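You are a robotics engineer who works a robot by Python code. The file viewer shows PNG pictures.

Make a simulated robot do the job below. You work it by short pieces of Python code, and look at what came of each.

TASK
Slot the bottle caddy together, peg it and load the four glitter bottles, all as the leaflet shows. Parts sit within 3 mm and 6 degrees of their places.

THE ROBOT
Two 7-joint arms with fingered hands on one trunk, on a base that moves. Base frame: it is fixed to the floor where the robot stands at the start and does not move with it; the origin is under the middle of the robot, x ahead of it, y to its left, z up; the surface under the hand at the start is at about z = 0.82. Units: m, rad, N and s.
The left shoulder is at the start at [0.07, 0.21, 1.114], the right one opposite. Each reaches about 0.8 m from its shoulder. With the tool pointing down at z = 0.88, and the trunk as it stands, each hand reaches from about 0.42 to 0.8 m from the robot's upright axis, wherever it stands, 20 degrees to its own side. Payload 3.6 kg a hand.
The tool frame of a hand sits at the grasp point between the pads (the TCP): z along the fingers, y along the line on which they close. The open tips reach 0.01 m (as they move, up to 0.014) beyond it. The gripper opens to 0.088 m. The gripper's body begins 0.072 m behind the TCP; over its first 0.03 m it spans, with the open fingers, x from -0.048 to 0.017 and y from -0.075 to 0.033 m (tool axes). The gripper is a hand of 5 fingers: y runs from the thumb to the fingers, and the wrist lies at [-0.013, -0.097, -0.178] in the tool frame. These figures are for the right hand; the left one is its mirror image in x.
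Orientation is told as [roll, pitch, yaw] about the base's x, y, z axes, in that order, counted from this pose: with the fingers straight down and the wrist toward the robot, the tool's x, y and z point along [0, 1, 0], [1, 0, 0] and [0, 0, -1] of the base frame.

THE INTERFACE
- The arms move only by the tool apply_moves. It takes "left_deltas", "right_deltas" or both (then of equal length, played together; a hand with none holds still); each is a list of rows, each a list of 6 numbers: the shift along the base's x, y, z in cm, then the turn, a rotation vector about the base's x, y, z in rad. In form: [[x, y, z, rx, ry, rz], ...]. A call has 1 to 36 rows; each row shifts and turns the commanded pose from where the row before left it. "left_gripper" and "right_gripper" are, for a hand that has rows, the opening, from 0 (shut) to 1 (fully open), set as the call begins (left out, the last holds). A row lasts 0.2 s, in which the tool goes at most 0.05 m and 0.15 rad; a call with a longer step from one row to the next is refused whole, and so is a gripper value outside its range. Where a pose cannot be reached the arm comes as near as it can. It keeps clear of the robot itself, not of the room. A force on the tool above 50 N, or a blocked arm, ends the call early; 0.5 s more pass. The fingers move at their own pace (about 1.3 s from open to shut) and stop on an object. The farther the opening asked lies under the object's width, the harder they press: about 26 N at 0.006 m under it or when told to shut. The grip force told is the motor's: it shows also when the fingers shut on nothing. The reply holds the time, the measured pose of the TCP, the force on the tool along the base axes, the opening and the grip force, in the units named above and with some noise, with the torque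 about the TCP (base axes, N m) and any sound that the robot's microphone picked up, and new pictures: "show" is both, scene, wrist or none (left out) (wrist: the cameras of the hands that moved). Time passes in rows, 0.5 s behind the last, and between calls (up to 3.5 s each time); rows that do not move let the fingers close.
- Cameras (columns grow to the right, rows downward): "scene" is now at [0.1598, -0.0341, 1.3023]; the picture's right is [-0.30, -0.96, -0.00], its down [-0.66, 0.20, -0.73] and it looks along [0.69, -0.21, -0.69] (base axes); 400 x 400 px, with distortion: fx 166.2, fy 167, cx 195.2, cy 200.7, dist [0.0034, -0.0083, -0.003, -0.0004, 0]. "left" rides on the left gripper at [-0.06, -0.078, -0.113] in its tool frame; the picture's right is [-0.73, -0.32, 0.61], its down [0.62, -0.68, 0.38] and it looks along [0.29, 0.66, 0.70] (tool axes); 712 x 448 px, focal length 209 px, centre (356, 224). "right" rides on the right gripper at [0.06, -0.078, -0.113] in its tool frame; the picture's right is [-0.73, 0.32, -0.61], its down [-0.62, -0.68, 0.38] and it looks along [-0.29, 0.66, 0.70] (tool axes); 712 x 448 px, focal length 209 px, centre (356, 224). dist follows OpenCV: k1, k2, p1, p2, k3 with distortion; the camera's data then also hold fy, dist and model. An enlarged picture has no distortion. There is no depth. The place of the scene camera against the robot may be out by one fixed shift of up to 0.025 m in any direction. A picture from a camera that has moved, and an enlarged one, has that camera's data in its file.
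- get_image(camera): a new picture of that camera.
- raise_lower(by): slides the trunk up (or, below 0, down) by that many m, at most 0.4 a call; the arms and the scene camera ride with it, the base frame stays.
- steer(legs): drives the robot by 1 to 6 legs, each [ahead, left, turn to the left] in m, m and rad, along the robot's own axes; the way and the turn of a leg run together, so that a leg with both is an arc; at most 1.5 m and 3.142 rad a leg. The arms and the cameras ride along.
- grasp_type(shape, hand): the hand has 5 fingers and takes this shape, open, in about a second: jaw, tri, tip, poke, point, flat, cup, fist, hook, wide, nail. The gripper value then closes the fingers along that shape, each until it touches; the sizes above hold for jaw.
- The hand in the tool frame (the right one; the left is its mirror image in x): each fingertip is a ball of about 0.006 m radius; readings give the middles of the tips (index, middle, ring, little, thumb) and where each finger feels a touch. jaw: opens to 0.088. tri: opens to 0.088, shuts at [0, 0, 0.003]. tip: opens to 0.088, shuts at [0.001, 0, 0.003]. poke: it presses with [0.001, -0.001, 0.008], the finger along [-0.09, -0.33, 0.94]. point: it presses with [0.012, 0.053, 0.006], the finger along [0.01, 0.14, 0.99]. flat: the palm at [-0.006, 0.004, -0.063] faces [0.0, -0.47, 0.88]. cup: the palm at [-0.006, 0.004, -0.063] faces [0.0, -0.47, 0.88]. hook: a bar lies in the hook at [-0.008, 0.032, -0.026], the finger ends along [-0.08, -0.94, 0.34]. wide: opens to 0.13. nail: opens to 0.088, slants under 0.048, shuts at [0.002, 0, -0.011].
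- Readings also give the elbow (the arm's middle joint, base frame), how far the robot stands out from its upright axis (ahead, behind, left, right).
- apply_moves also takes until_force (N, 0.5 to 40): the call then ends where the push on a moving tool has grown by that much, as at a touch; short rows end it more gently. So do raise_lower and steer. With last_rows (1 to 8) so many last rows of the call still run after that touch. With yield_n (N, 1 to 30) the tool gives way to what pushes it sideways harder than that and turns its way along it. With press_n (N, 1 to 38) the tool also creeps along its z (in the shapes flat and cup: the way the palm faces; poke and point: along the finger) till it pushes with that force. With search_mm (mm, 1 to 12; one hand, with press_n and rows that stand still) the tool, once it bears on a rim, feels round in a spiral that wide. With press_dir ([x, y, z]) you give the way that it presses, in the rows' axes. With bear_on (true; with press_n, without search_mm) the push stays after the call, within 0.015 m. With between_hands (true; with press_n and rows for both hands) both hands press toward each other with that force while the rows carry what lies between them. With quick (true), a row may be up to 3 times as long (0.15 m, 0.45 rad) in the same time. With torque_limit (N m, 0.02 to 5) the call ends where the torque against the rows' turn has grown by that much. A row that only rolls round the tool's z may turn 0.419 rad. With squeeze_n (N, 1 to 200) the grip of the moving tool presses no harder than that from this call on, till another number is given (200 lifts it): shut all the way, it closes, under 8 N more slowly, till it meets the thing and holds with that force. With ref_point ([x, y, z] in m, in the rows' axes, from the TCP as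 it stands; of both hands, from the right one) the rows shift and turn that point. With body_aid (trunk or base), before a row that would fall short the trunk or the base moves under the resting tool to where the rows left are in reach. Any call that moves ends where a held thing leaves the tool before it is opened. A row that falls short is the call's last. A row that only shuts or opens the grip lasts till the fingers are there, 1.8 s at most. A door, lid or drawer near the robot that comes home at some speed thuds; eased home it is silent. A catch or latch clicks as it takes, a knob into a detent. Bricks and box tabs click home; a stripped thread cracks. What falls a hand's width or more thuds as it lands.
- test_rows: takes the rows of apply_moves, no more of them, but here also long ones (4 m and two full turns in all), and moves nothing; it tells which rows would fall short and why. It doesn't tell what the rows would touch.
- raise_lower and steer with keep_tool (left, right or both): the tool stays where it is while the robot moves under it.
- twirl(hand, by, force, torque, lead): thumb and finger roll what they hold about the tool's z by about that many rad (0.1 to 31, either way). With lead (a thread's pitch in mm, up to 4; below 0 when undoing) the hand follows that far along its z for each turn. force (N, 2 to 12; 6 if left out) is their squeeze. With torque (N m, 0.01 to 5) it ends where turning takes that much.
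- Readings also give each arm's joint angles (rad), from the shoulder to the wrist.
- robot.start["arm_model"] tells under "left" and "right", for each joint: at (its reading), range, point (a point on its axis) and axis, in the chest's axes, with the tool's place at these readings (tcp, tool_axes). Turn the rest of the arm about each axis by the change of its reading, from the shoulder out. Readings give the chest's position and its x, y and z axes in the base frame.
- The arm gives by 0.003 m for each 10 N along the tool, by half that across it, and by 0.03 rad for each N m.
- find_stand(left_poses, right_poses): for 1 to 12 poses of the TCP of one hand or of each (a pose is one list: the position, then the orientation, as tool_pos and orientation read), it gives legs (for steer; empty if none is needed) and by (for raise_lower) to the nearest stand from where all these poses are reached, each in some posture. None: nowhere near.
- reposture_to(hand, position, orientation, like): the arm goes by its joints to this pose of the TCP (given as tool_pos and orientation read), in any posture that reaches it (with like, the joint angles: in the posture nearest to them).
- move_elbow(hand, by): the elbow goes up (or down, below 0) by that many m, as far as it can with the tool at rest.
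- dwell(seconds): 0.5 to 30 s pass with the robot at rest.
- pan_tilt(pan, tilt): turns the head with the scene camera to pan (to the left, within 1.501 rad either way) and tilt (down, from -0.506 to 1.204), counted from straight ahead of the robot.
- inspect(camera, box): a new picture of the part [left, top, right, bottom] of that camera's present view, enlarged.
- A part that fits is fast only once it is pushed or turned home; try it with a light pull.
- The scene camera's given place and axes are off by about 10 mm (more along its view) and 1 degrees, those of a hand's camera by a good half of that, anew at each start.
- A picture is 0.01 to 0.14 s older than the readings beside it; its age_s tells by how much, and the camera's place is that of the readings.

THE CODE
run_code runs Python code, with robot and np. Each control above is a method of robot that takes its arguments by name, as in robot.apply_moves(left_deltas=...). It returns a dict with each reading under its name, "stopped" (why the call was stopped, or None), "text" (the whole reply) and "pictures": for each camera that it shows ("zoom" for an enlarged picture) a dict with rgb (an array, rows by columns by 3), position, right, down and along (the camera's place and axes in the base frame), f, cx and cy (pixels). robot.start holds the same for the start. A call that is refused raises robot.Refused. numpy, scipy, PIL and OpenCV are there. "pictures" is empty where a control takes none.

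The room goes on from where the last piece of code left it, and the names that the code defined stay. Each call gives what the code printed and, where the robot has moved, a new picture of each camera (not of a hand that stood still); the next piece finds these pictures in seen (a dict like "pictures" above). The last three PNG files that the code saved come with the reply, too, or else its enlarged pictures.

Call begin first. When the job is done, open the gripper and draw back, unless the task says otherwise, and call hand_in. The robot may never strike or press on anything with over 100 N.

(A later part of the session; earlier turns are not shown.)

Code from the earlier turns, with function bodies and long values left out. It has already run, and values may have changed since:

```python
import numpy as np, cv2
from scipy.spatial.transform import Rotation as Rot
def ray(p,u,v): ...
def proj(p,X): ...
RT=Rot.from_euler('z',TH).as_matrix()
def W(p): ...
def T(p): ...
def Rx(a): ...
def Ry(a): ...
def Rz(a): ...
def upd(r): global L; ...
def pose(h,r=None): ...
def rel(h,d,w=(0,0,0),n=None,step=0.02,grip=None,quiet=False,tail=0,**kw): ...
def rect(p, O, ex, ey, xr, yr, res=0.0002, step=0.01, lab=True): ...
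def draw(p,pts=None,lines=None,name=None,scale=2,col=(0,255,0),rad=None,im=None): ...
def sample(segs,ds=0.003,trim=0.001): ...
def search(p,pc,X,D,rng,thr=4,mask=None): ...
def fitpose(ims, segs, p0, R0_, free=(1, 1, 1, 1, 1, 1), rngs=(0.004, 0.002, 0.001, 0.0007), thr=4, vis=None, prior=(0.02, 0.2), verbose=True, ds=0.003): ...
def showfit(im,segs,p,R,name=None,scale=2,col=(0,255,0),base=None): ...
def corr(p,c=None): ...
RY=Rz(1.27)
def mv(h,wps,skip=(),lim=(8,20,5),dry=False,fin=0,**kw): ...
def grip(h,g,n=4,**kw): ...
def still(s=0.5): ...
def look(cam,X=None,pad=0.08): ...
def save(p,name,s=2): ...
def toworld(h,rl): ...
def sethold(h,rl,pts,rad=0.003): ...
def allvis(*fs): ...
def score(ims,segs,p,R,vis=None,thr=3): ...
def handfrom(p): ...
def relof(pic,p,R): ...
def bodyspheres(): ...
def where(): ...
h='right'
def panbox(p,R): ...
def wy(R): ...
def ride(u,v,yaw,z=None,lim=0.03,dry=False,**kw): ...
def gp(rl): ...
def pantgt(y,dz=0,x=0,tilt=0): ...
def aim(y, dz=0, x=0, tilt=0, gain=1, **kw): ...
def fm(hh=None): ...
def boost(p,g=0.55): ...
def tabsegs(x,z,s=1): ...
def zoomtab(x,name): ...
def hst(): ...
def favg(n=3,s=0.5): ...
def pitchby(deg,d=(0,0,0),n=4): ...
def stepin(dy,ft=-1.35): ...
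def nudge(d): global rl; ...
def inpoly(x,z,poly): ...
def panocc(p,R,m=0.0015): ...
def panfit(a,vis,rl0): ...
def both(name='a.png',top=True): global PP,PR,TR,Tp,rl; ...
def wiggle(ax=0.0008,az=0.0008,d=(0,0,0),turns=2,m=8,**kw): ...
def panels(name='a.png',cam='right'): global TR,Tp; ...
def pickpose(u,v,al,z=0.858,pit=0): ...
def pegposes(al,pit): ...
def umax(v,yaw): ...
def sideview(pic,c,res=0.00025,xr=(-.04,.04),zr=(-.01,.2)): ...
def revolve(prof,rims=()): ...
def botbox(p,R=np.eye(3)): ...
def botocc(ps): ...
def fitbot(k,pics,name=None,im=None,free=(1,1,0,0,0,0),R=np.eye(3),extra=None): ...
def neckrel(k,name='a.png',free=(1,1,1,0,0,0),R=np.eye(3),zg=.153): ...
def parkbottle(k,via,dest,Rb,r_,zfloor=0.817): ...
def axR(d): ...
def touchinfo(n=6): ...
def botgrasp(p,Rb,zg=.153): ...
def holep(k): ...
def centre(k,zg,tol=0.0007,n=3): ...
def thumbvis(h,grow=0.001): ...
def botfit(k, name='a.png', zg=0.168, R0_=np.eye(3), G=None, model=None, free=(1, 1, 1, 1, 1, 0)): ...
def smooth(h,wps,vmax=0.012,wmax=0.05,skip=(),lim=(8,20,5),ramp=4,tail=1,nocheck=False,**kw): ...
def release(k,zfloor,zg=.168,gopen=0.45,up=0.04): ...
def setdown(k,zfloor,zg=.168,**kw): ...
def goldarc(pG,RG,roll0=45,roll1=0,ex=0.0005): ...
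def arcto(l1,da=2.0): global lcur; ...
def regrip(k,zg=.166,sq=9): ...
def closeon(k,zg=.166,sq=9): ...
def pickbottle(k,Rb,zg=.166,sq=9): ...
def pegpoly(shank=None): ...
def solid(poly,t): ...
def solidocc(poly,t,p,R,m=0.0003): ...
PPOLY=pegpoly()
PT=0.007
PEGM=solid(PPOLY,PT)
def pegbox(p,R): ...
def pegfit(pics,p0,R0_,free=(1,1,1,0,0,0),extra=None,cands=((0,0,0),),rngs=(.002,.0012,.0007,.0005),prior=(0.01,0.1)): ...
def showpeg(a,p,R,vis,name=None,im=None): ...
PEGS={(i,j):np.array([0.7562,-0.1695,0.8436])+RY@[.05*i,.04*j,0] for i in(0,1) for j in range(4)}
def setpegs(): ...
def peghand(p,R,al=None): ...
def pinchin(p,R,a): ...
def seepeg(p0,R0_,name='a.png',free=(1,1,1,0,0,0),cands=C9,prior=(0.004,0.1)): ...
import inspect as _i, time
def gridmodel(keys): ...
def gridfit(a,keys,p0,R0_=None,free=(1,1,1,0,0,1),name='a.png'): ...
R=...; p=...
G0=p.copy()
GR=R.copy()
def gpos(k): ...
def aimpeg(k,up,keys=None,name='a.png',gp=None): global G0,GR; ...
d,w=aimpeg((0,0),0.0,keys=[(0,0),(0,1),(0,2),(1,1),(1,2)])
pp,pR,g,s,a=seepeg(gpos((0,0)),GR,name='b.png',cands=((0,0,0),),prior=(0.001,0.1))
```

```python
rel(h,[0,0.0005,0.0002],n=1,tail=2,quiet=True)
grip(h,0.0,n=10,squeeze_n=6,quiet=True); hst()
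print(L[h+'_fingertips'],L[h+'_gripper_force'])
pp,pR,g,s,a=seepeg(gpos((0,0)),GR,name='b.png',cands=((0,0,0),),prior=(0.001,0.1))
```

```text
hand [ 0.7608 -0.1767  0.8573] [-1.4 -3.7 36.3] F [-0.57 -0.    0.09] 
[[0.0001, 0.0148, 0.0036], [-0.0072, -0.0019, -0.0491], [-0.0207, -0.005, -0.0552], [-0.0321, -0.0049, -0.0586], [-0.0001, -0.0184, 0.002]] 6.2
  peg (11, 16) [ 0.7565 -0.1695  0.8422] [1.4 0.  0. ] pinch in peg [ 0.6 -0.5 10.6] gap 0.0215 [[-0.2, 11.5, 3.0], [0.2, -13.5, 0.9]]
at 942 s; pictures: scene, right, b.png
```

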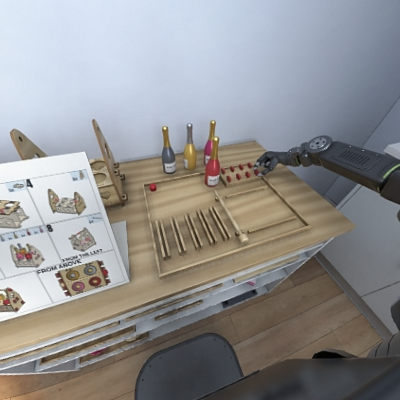

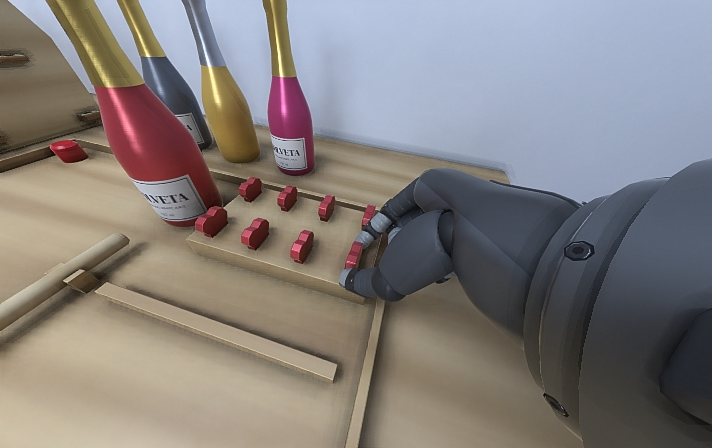

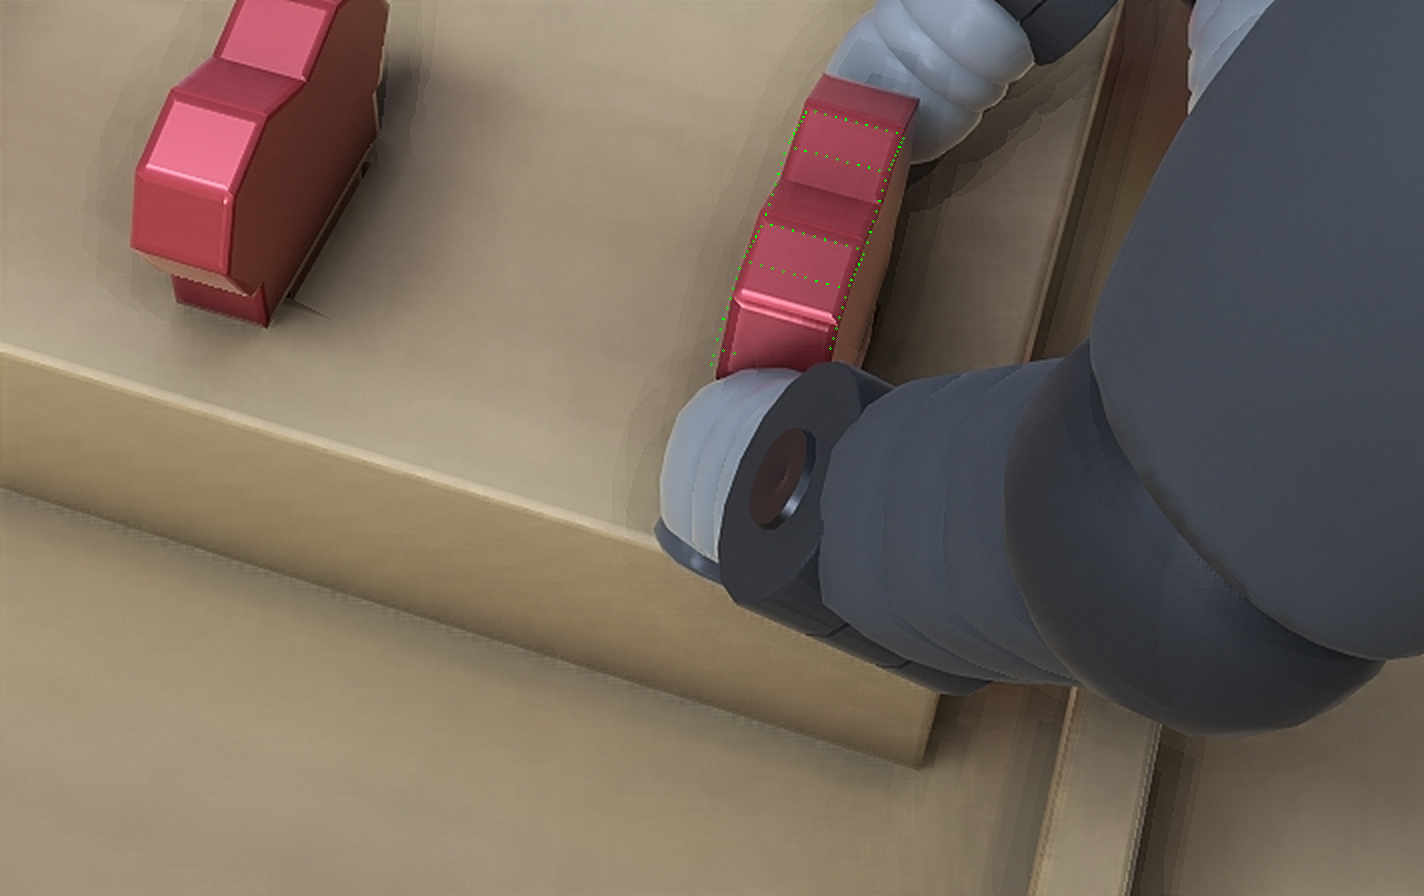

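```python
def pegfit6(pics,p0,R0_,extra=None,tilts=(0,),shifts=((0,0,0),),rolls=(0,),prior=(0.003,0.15),free=(1,1,1,1,1,1),piv=(0,0,0.0108),M=None,poly=None):
    M=M or PEGM; poly=poly or PPOLY; piv=np.array(piv)
    Mp=lambda cam:[(a_-piv,b_-piv) for a_,b_ in M(cam+piv)]
    best=None
    for t in tilts:
      for ro in rolls:
        for d in shifts:
            R=R0_@Ry(t)@Rx(ro); c=np.array(p0)+R0_@piv+R0_@np.array(d)
            for it in range(2):
                vis=allvis(solidocc(poly,PT,c-R@piv,R),*([extra] if extra else []))
                try: c,R=fitpose(pics,Mp,c,R,free=free,vis=vis,thr=2.0,verbose=False,ds=0.0007,rngs=(.0012,.0007,.0005) if it==0 else (.0005,.0004),prior=prior)
                except Exception as e: break
            s=score1(pics,Mp,c,R,vis)
            if best is None or s[0]>best[0][0]: best=(s,c-R@piv,R,vis)
    return best
def score1(ims,segs,p,R,vis=None,thr=2.0,ds=0.0007,tol=0.15):
    s=0;tot=0
    for im in ims:
        pc=corr(im); sg=segs(R.T@(T(pc['position'])-p)) if callable(segs) else segs
        Xl,Dl=sample(sg,ds); X=p+Xl@R.T; m=None if vis is None else vis(pc,X)
        ok,q,n,sc=search(im,pc,X,Dl@R.T,0.0005,thr,m); e=((proj(pc,X@RT.T)-q)*n).sum(1)*sc*1000
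        s+=(ok&(np.abs(e)<tol)).sum(); tot+=len(X) if m is None else m.sum()
    return int(s),int(tot)
t0=time.time()
s,p,R,vis=pegfit6([a],gpos((0,0)),GR,extra=thumbvis(h,grow=0.0003),tilts=(-5,0,5,10),shifts=[(x,0,0) for x in(0,.001,.002,.003)])
print(s,((p-gpos((0,0)))*1000).round(1),wy(R),(pinchin(p,R,a)*1000).round(1),time.time()-t0); showpeg(a,p,R,vis,'a.png')
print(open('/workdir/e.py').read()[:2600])
```

```text
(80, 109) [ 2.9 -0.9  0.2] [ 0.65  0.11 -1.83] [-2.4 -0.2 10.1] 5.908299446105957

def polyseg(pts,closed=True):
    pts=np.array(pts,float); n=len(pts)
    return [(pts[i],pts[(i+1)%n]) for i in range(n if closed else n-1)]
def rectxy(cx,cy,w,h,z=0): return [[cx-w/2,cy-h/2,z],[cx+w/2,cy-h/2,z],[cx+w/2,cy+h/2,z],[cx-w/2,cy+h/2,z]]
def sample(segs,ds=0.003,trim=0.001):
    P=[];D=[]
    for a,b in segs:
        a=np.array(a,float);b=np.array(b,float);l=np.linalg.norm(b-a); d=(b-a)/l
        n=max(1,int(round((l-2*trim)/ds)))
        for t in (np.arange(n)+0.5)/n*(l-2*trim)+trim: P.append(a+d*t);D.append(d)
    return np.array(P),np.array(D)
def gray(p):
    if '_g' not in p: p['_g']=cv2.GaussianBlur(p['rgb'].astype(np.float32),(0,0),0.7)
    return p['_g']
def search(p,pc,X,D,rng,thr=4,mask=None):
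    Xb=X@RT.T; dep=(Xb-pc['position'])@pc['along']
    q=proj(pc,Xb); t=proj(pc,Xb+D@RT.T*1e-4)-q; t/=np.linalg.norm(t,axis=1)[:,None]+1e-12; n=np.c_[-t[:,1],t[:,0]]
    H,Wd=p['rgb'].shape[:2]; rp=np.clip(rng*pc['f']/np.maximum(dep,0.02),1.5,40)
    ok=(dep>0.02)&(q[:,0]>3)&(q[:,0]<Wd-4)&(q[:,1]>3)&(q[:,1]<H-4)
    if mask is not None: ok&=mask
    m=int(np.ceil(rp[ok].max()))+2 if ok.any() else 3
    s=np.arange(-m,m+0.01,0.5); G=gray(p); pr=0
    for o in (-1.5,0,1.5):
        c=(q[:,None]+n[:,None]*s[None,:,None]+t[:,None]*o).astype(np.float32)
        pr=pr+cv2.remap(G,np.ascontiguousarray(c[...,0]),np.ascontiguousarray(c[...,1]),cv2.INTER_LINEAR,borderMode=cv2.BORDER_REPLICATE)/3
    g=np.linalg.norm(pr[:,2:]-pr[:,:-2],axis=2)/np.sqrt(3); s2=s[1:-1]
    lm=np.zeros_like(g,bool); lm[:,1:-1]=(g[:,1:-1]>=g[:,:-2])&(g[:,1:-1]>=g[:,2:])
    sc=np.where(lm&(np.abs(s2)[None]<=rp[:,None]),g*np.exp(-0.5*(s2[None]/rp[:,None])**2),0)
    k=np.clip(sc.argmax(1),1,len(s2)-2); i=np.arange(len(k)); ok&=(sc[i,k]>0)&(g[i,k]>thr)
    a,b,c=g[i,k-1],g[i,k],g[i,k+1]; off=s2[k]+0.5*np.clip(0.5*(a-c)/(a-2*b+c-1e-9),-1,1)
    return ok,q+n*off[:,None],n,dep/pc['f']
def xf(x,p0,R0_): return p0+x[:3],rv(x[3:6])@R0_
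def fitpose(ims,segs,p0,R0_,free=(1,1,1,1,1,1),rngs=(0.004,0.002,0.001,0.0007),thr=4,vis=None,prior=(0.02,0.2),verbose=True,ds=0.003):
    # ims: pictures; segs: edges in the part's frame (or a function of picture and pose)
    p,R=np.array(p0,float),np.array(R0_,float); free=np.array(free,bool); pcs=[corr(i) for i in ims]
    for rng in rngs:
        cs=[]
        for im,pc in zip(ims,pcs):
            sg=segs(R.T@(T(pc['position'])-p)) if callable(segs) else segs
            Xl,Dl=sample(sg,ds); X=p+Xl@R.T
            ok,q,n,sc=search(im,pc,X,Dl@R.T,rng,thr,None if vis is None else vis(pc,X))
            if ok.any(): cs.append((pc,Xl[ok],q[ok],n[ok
at 942 s; pictures: a.png
```

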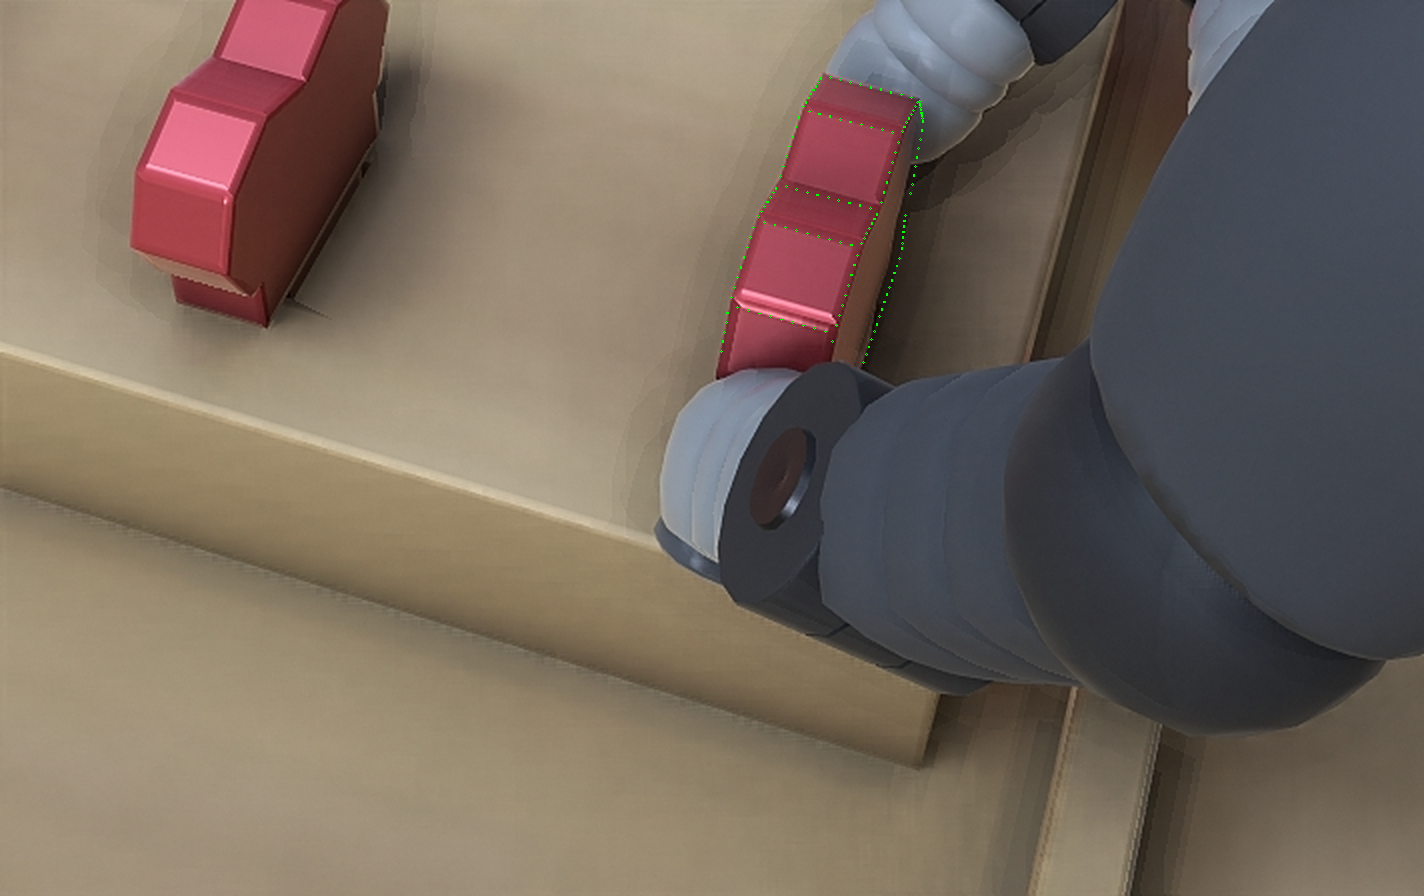

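```python
rlp=relof(a,p,R)
rel(h,[0,0,0.006],n=4,tail=2,until_force=3,quiet=True); hst()
rel(h,[0,0,0.034],n=7,tail=2,until_force=3,quiet=True); hst()
def heldpeg(rl,name='a.png',wide=False,prior=(0.002,0.1),**kw):
    a=look(h,pegbox(*toworld(h,rl)),pad=0.0); hp_,hR_=handfrom(a); p0,R0_=hp_+hR_@rl[0],hR_@rl[1]
    s,p,R,vis=pegfit6([a],p0,R0_,extra=thumbvis(h,grow=0.0003),tilts=(-6,0,6) if wide else (0,),rolls=(-8,0,8) if wide else (0,),prior=prior,**kw)
    if name: showpeg(a,p,R,vis,name)
    o=relof(a,p,R); print('  held',s,p.round(4),wy(R).round(1),'pinch',(pinchin(p,R,a)*1000).round(1),'turned',np.degrees(Rot.from_matrix(rl[1].T@o[1]).as_rotvec()).round(1),'gap',L[h+'_finger_gap'],[(np.array(t)*1000).round(1).tolist() for t in L.get(h+'_touch',[]) if t is not None])
    return o,s,a
rlp,s,a=heldpeg(rlp,wide=True)
b=look('scene',pegbox(*toworld(h,rlp)),pad=0.3); save(b,'b.png',2)
```

```text
hand [ 0.7593 -0.1762  0.8639] [-1.4 -3.7 36.3] F [ 0.71 -0.21 -0.21] 
  hand [ 0.7606 -0.1755  0.8982] [-1.4 -3.7 36.3] F [-0.26  0.38 -0.07] 
  held (89, 111) [ 0.7581 -0.1686  0.8846] [-1.   6.3 -0.1] pinch [-2.1 -0.9  9.1] turned [ 1.9  6.4 -1.5] gap 0.0186 [[0.5, 12.3, 4.5], [1.8, -12.4, 2.0]]
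at 945 s; pictures: scene, right, a.png, b.png
```

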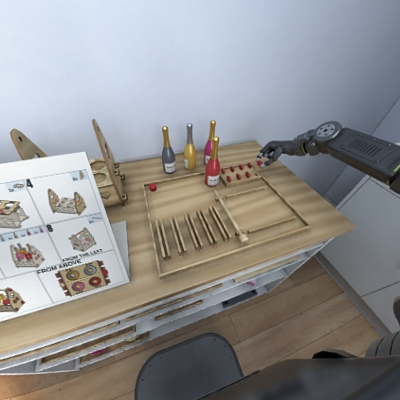

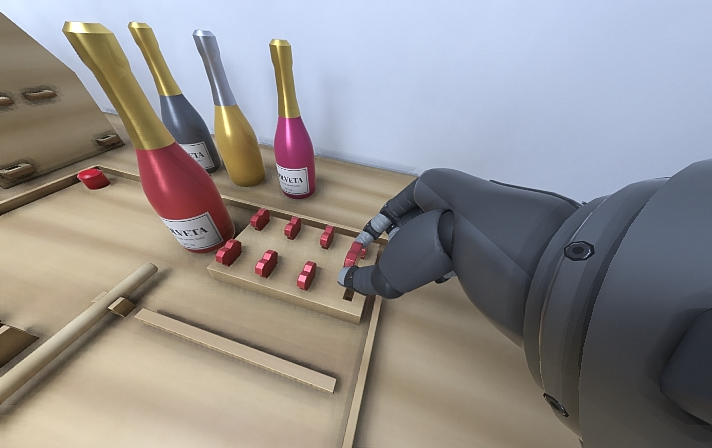

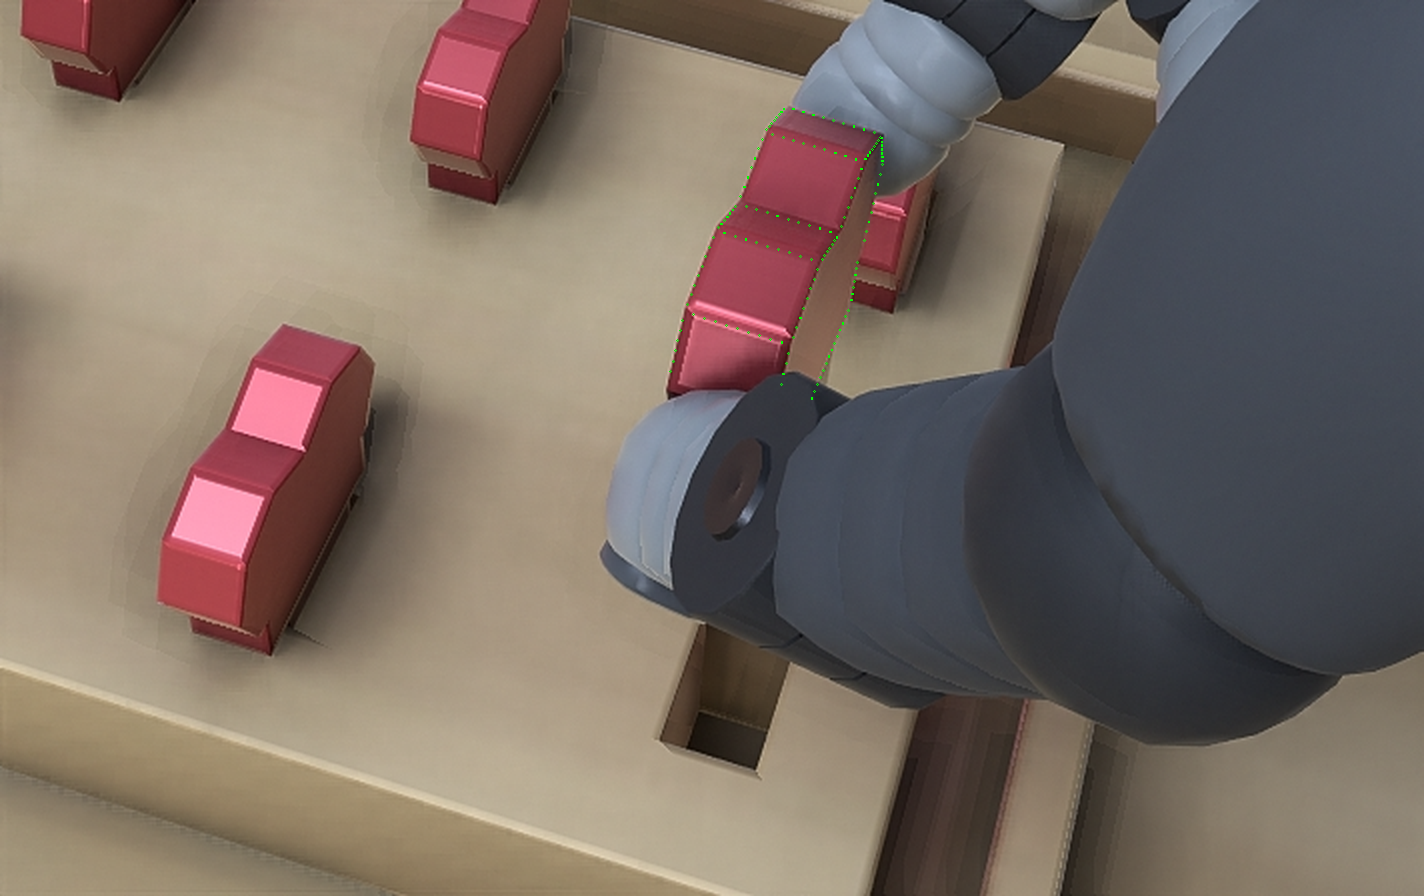

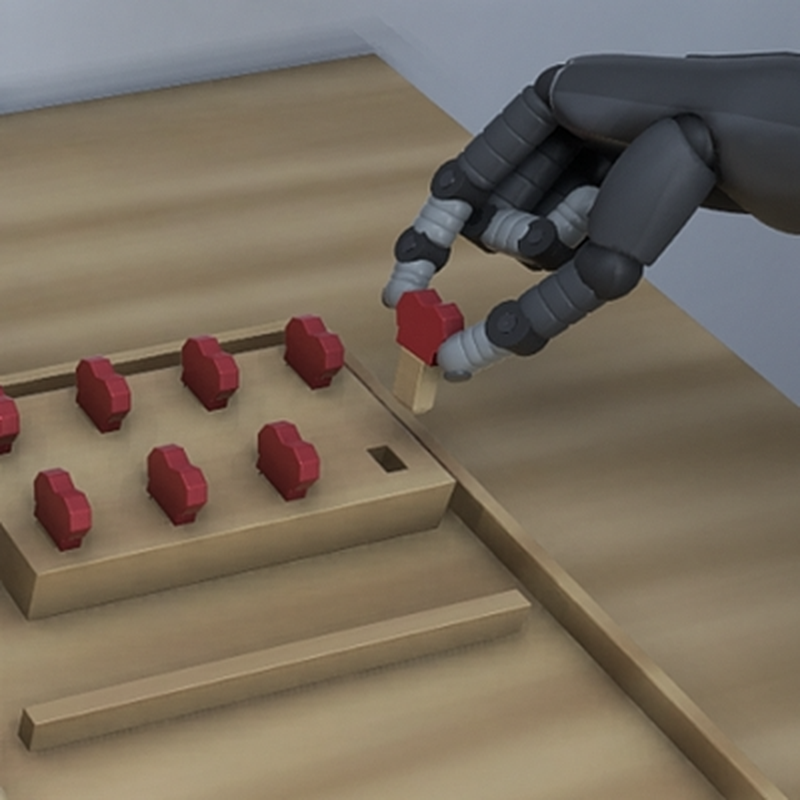

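```python
print(L[h+'_fingertips'],L[h+'_finger_gap'])
still(2.0); print(L[h+'_fingertips'],L[h+'_finger_gap'])
rlp,s,a=heldpeg(rlp)
b=look('scene',pegbox(*toworld(h,rlp)),pad=0.0); print(b['f'],b['rgb'].shape)
hp_,hR_=handfrom(a); p,R=hp_+hR_@rlp[0],hR_@rlp[1]
showfit(b,PEGM,p,R,'b.png',scale=3)
```

```text
[[-0.0002, 0.016, 0.0028], [-0.0072, -0.0019, -0.0491], [-0.021, -0.0036, -0.0553], [-0.0321, -0.0049, -0.0586], [0.0005, -0.0172, 0.0032]] 0.0186
[[-0.0002, 0.0147, 0.0035], [-0.0072, -0.0019, -0.0491], [-0.021, -0.0036, -0.0553], [-0.0321, -0.0049, -0.0586], [-0.0007, -0.017, 0.0026]] 0.0192
  held (65, 84) [ 0.7572 -0.1691  0.8846] [0.6 8.4 0.6] pinch [-1.5 -0.2  9.1] turned [0.5 2.1 1.5] gap 0.0192 [[-0.1, 11.6, 3.7], [0.3, -13.4, 1.6]]
990.2 (400, 400, 3)
at 947 s; pictures: scene, a.png, b.png
```

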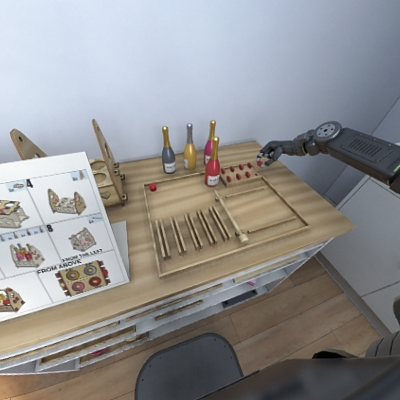

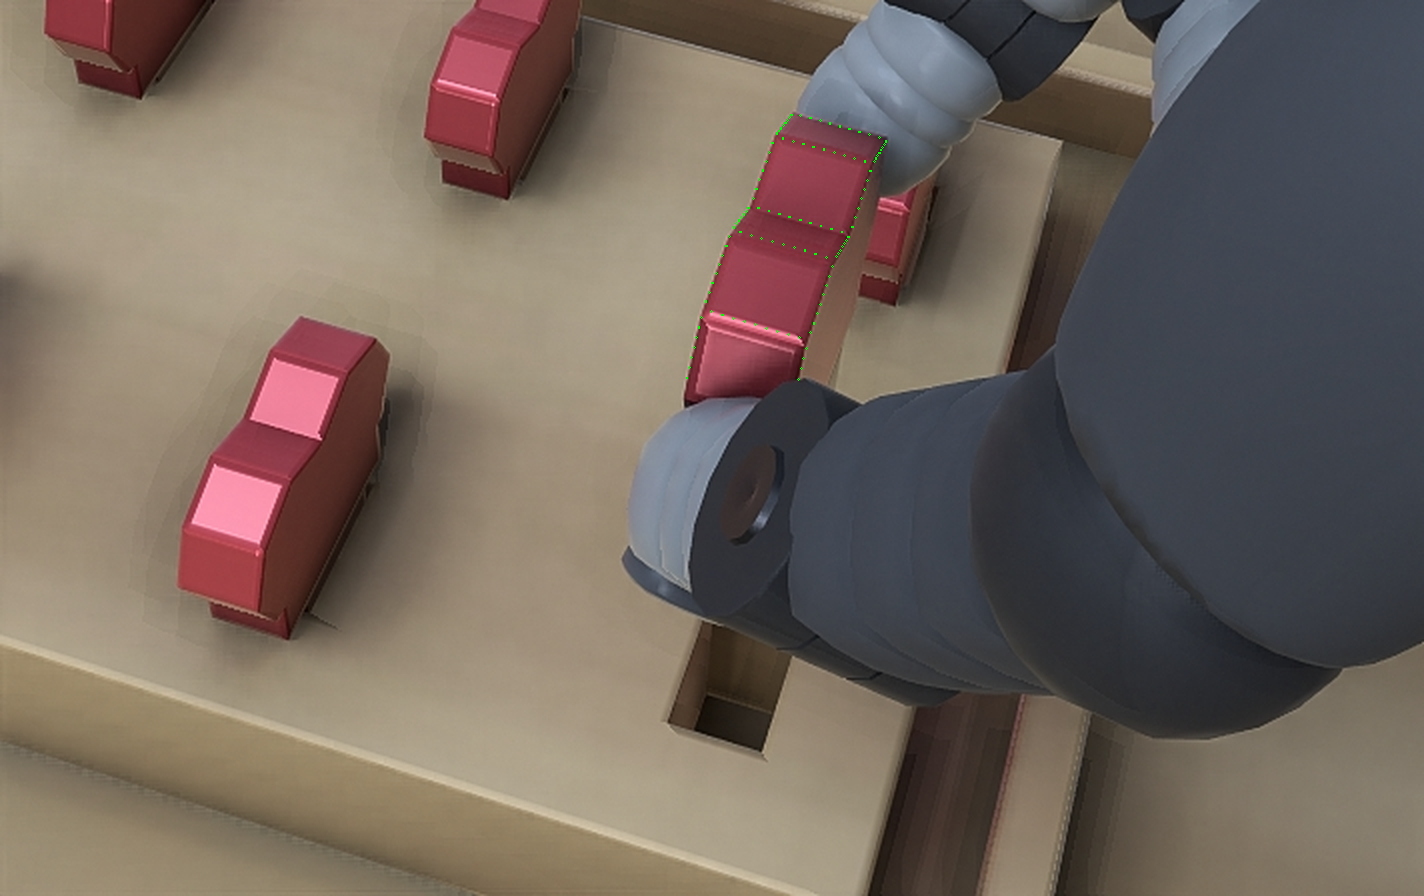

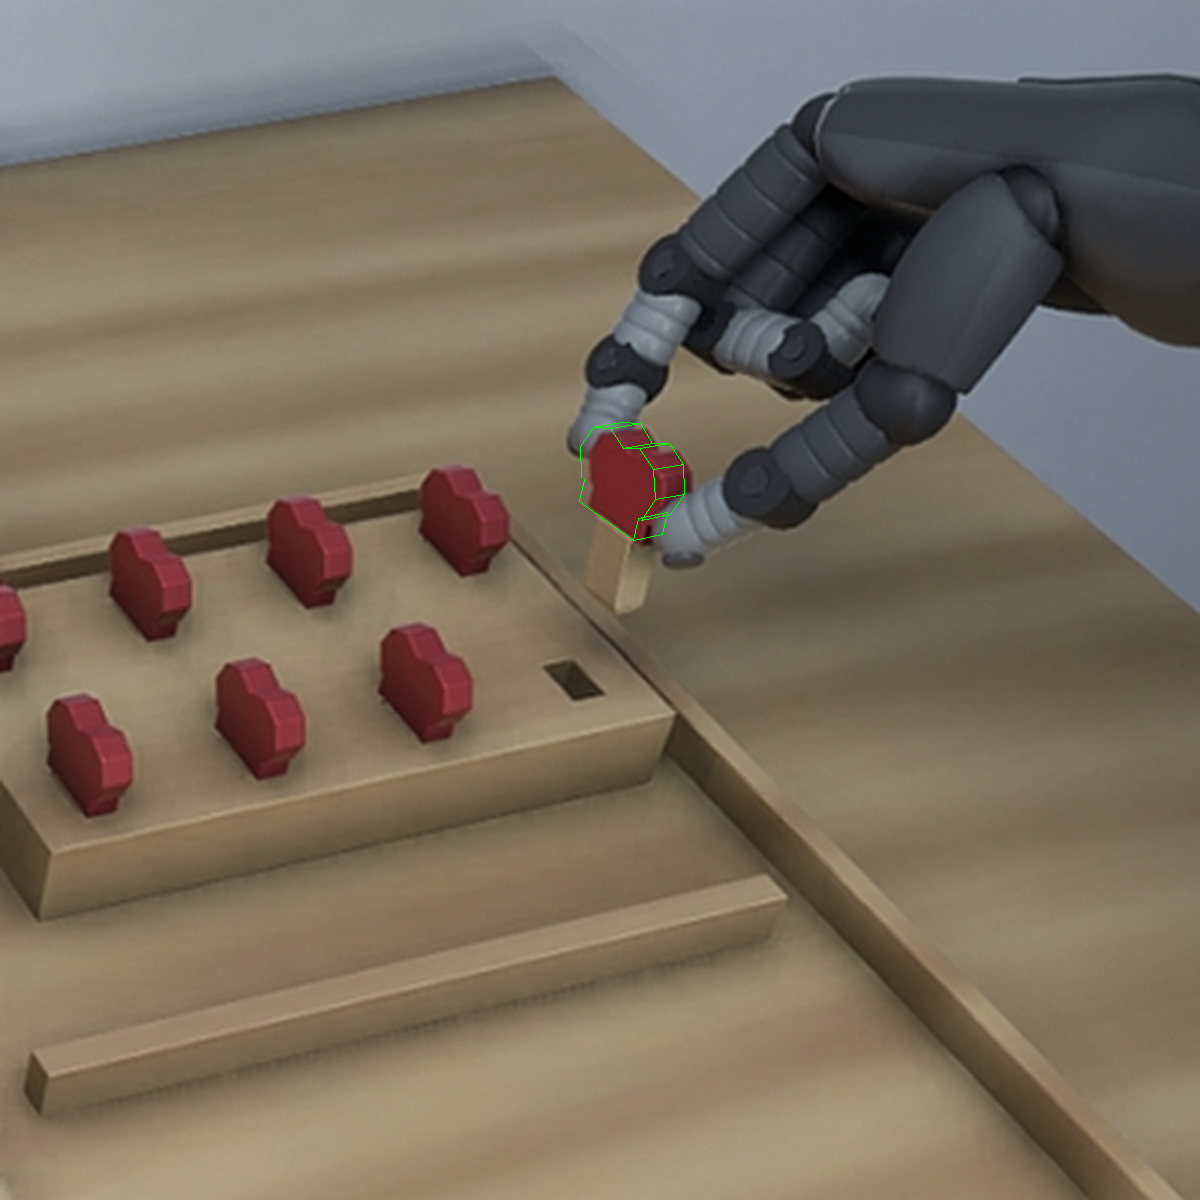

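```python
PPTS=[[x,0,z] for x in(-.004,.004) for z in(-.016,-.008,0)]+[[x,0,z] for x in(-.009,0,.009) for z in(.008,.014)]
PEGS0=dict(PEGS); PEGS.pop((0,0)); setpegs(); sethold(h,rlp,PPTS,0.0035)
print(T(corr(b)['position']))
p0,R0_=pose(h)
wps=[(np.array([0.72,-0.15,0.97]),R0_),(np.array([0.60,-0.05,1.06]),Rz(25)@R0_),(np.array([0.54,0.08,1.09]),Rz(50)@R0_)]
mv(h,wps,dry=True)
```

```text
[0.3319 0.2184 1.2442]
check {'hand': (41, 'peg10', 23), 'arm': (174, 'table'), 'held': (29, 'block'), 'margin': 0.21, 'err': 0.0002, 'q': array([ 1.82,  1.29, -1.36,  2.03,  2.42, -1.2 ,  0.14])}
at 947 s; pictures: scene
```

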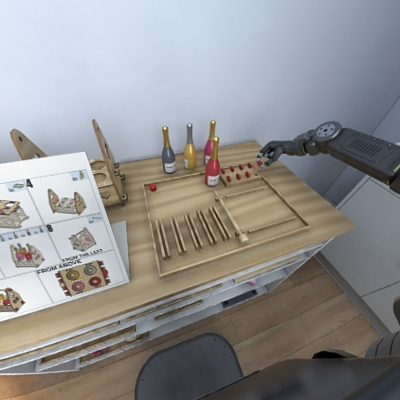

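```python
mv(h,wps,step=0.02,astep=0.08); still(0.5)
rlp,s,a=heldpeg(rlp)
b=look('scene',pegbox(*toworld(h,rlp)),pad=0.0); print(b['f'],b['rgb'].shape)
hp_,hR_=handfrom(a); p,R=hp_+hR_@rlp[0],hR_@rlp[1]
save(b,'b.png',3)
```

```text
check {'hand': (41, 'peg10', 23), 'arm': (174, 'table'), 'held': (29, 'block'), 'margin': 0.21, 'err': 0.0002, 'q': array([ 1.82,  1.29, -1.36,  2.03,  2.42, -1.2 ,  0.14])} 
t=952.4 stop=None baseT=(0.172,0.249,-0.3) chest_z=1.0806
 right: p=[0.5395 0.0789 1.0925] ypr=[48.6 -3.8 35.9] F=[-0.5 -0.7  0. ] M=[-0.03 -0.03  0.01] gap=0.0192 gf=6.0 el=[ 0.348 -0.252  1.109] q=[ 1.78  1.29 -1.33  2.04  2.4  -1.2   0.14]
  | right_touch: [[-0.0006, 0.0124, 0.0046], -, -, -, [0.0002, -0.0131, 0.0018]]
  | stops so far: 1
  arm clear (256, 'table')
  held (72, 84) [0.5344 0.0819 1.0766] [50.4  9.   0.1] pinch [-2.3 -0.4  9.6] turned [-0.3  0.9 -0.1] gap 0.0192 [[-0.9, 11.7, 4.2], [0.0, -12.5, 1.7]]
992.9 (400, 400, 3)
at 953 s; pictures: scene, right, a.png, b.png
```

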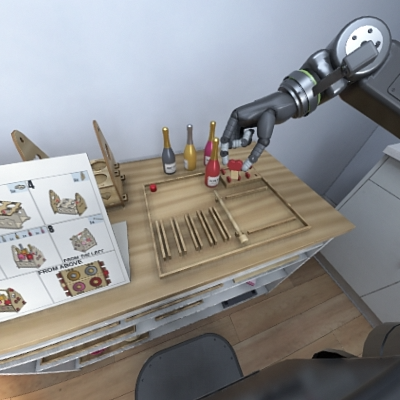

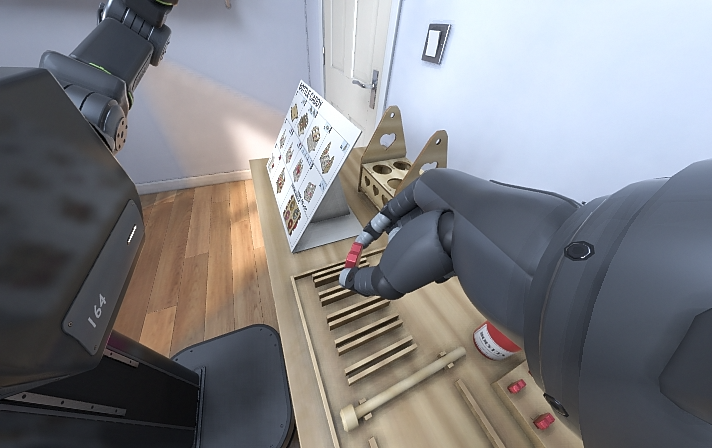

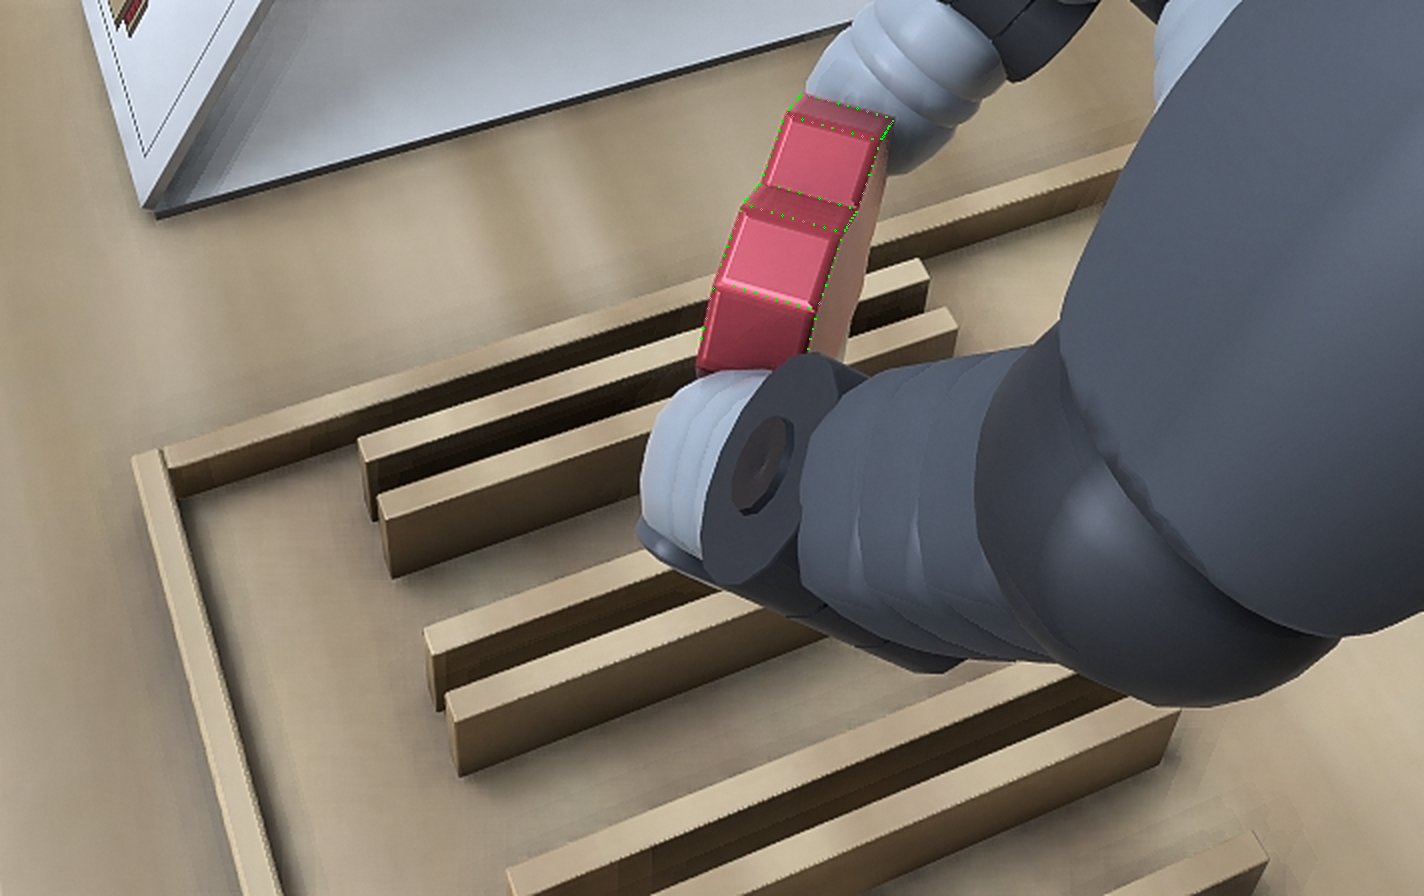

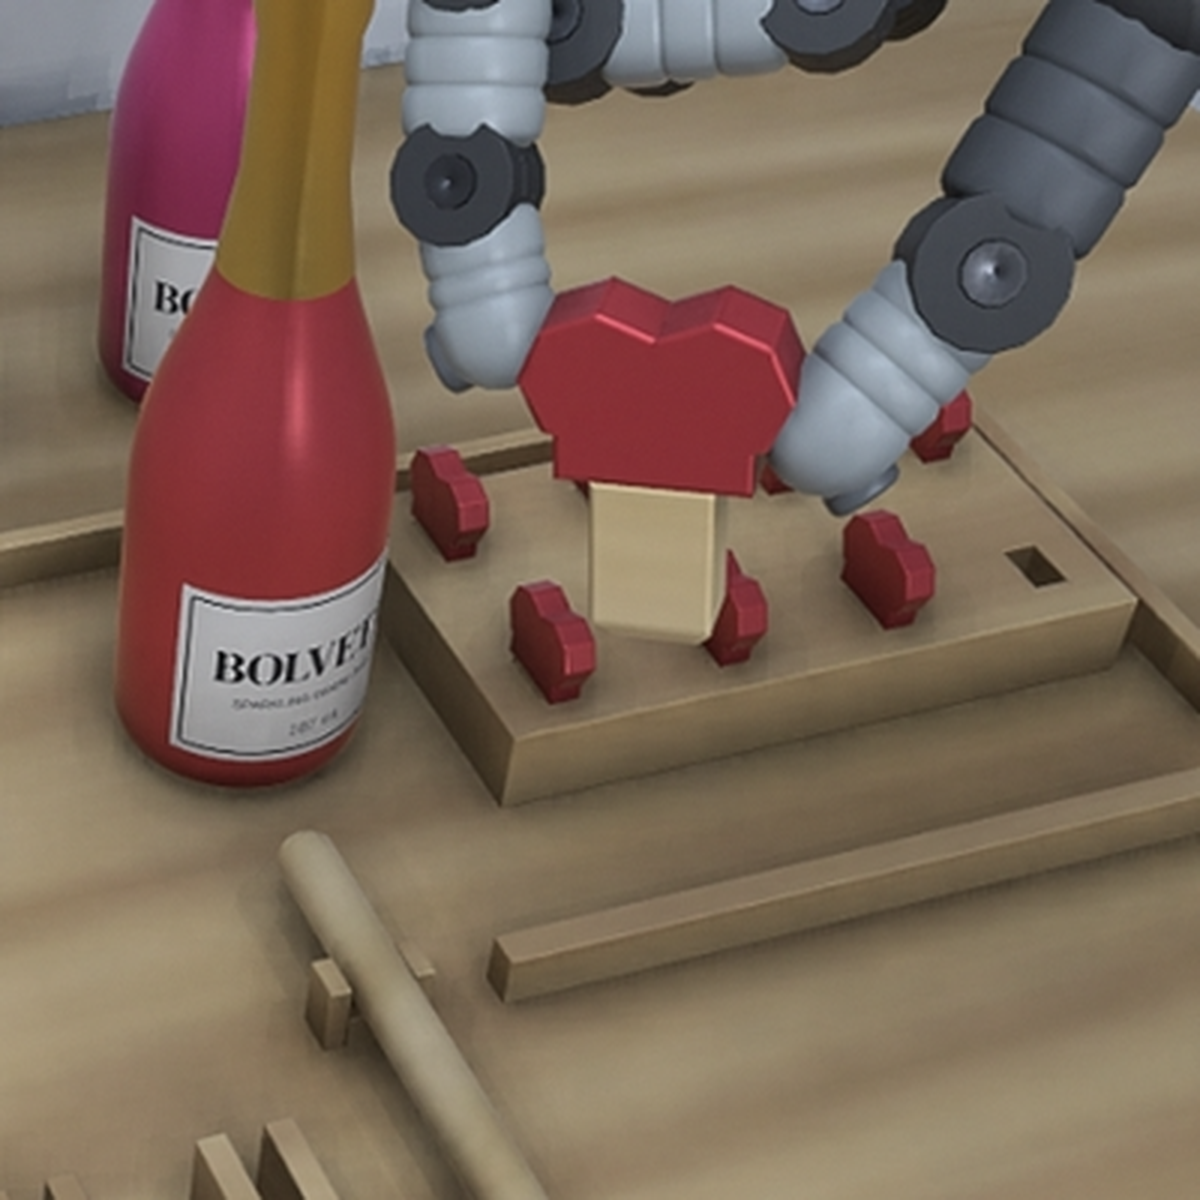

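```python
pH,RH=p.copy(),R.copy()
# initial shift from the picture: heart's dip at (655,343)/3
X=pH+RH@[0,.0035,.0162]; q=proj(corr(b),W(X))[0]; print(q*3)
o,d=ray(corr(b),655/3-.33,343/3-.33); Xn=T(o+d*np.linalg.norm(W(X)-o)); print((Xn-X)*1000)
s,pS,RS,vis=pegfit6([b],pH+Xn-X,RH,prior=(0.004,0.1))
print(s,((pS-pH)*1000).round(1),wy(RS),wy(RH))
im=rect(b,pS+RS@[0,.0035,0],-RS[:,0],RS[:,2],(-.02,.02),(-.024,.024),res=0.00005,step=0.002); im.save('b.png')
showpeg(b,pS,RS,vis,'a.png')
```

```text
[650.7103 336.366 ]
[-0.4192 -0.201  -0.3733]
(99, 153) [-0.7 -0.1  0.6] [50.21  9.84 -3.29] [50.44  8.96  0.1 ]
at 953 s; pictures: b.png, a.png
```

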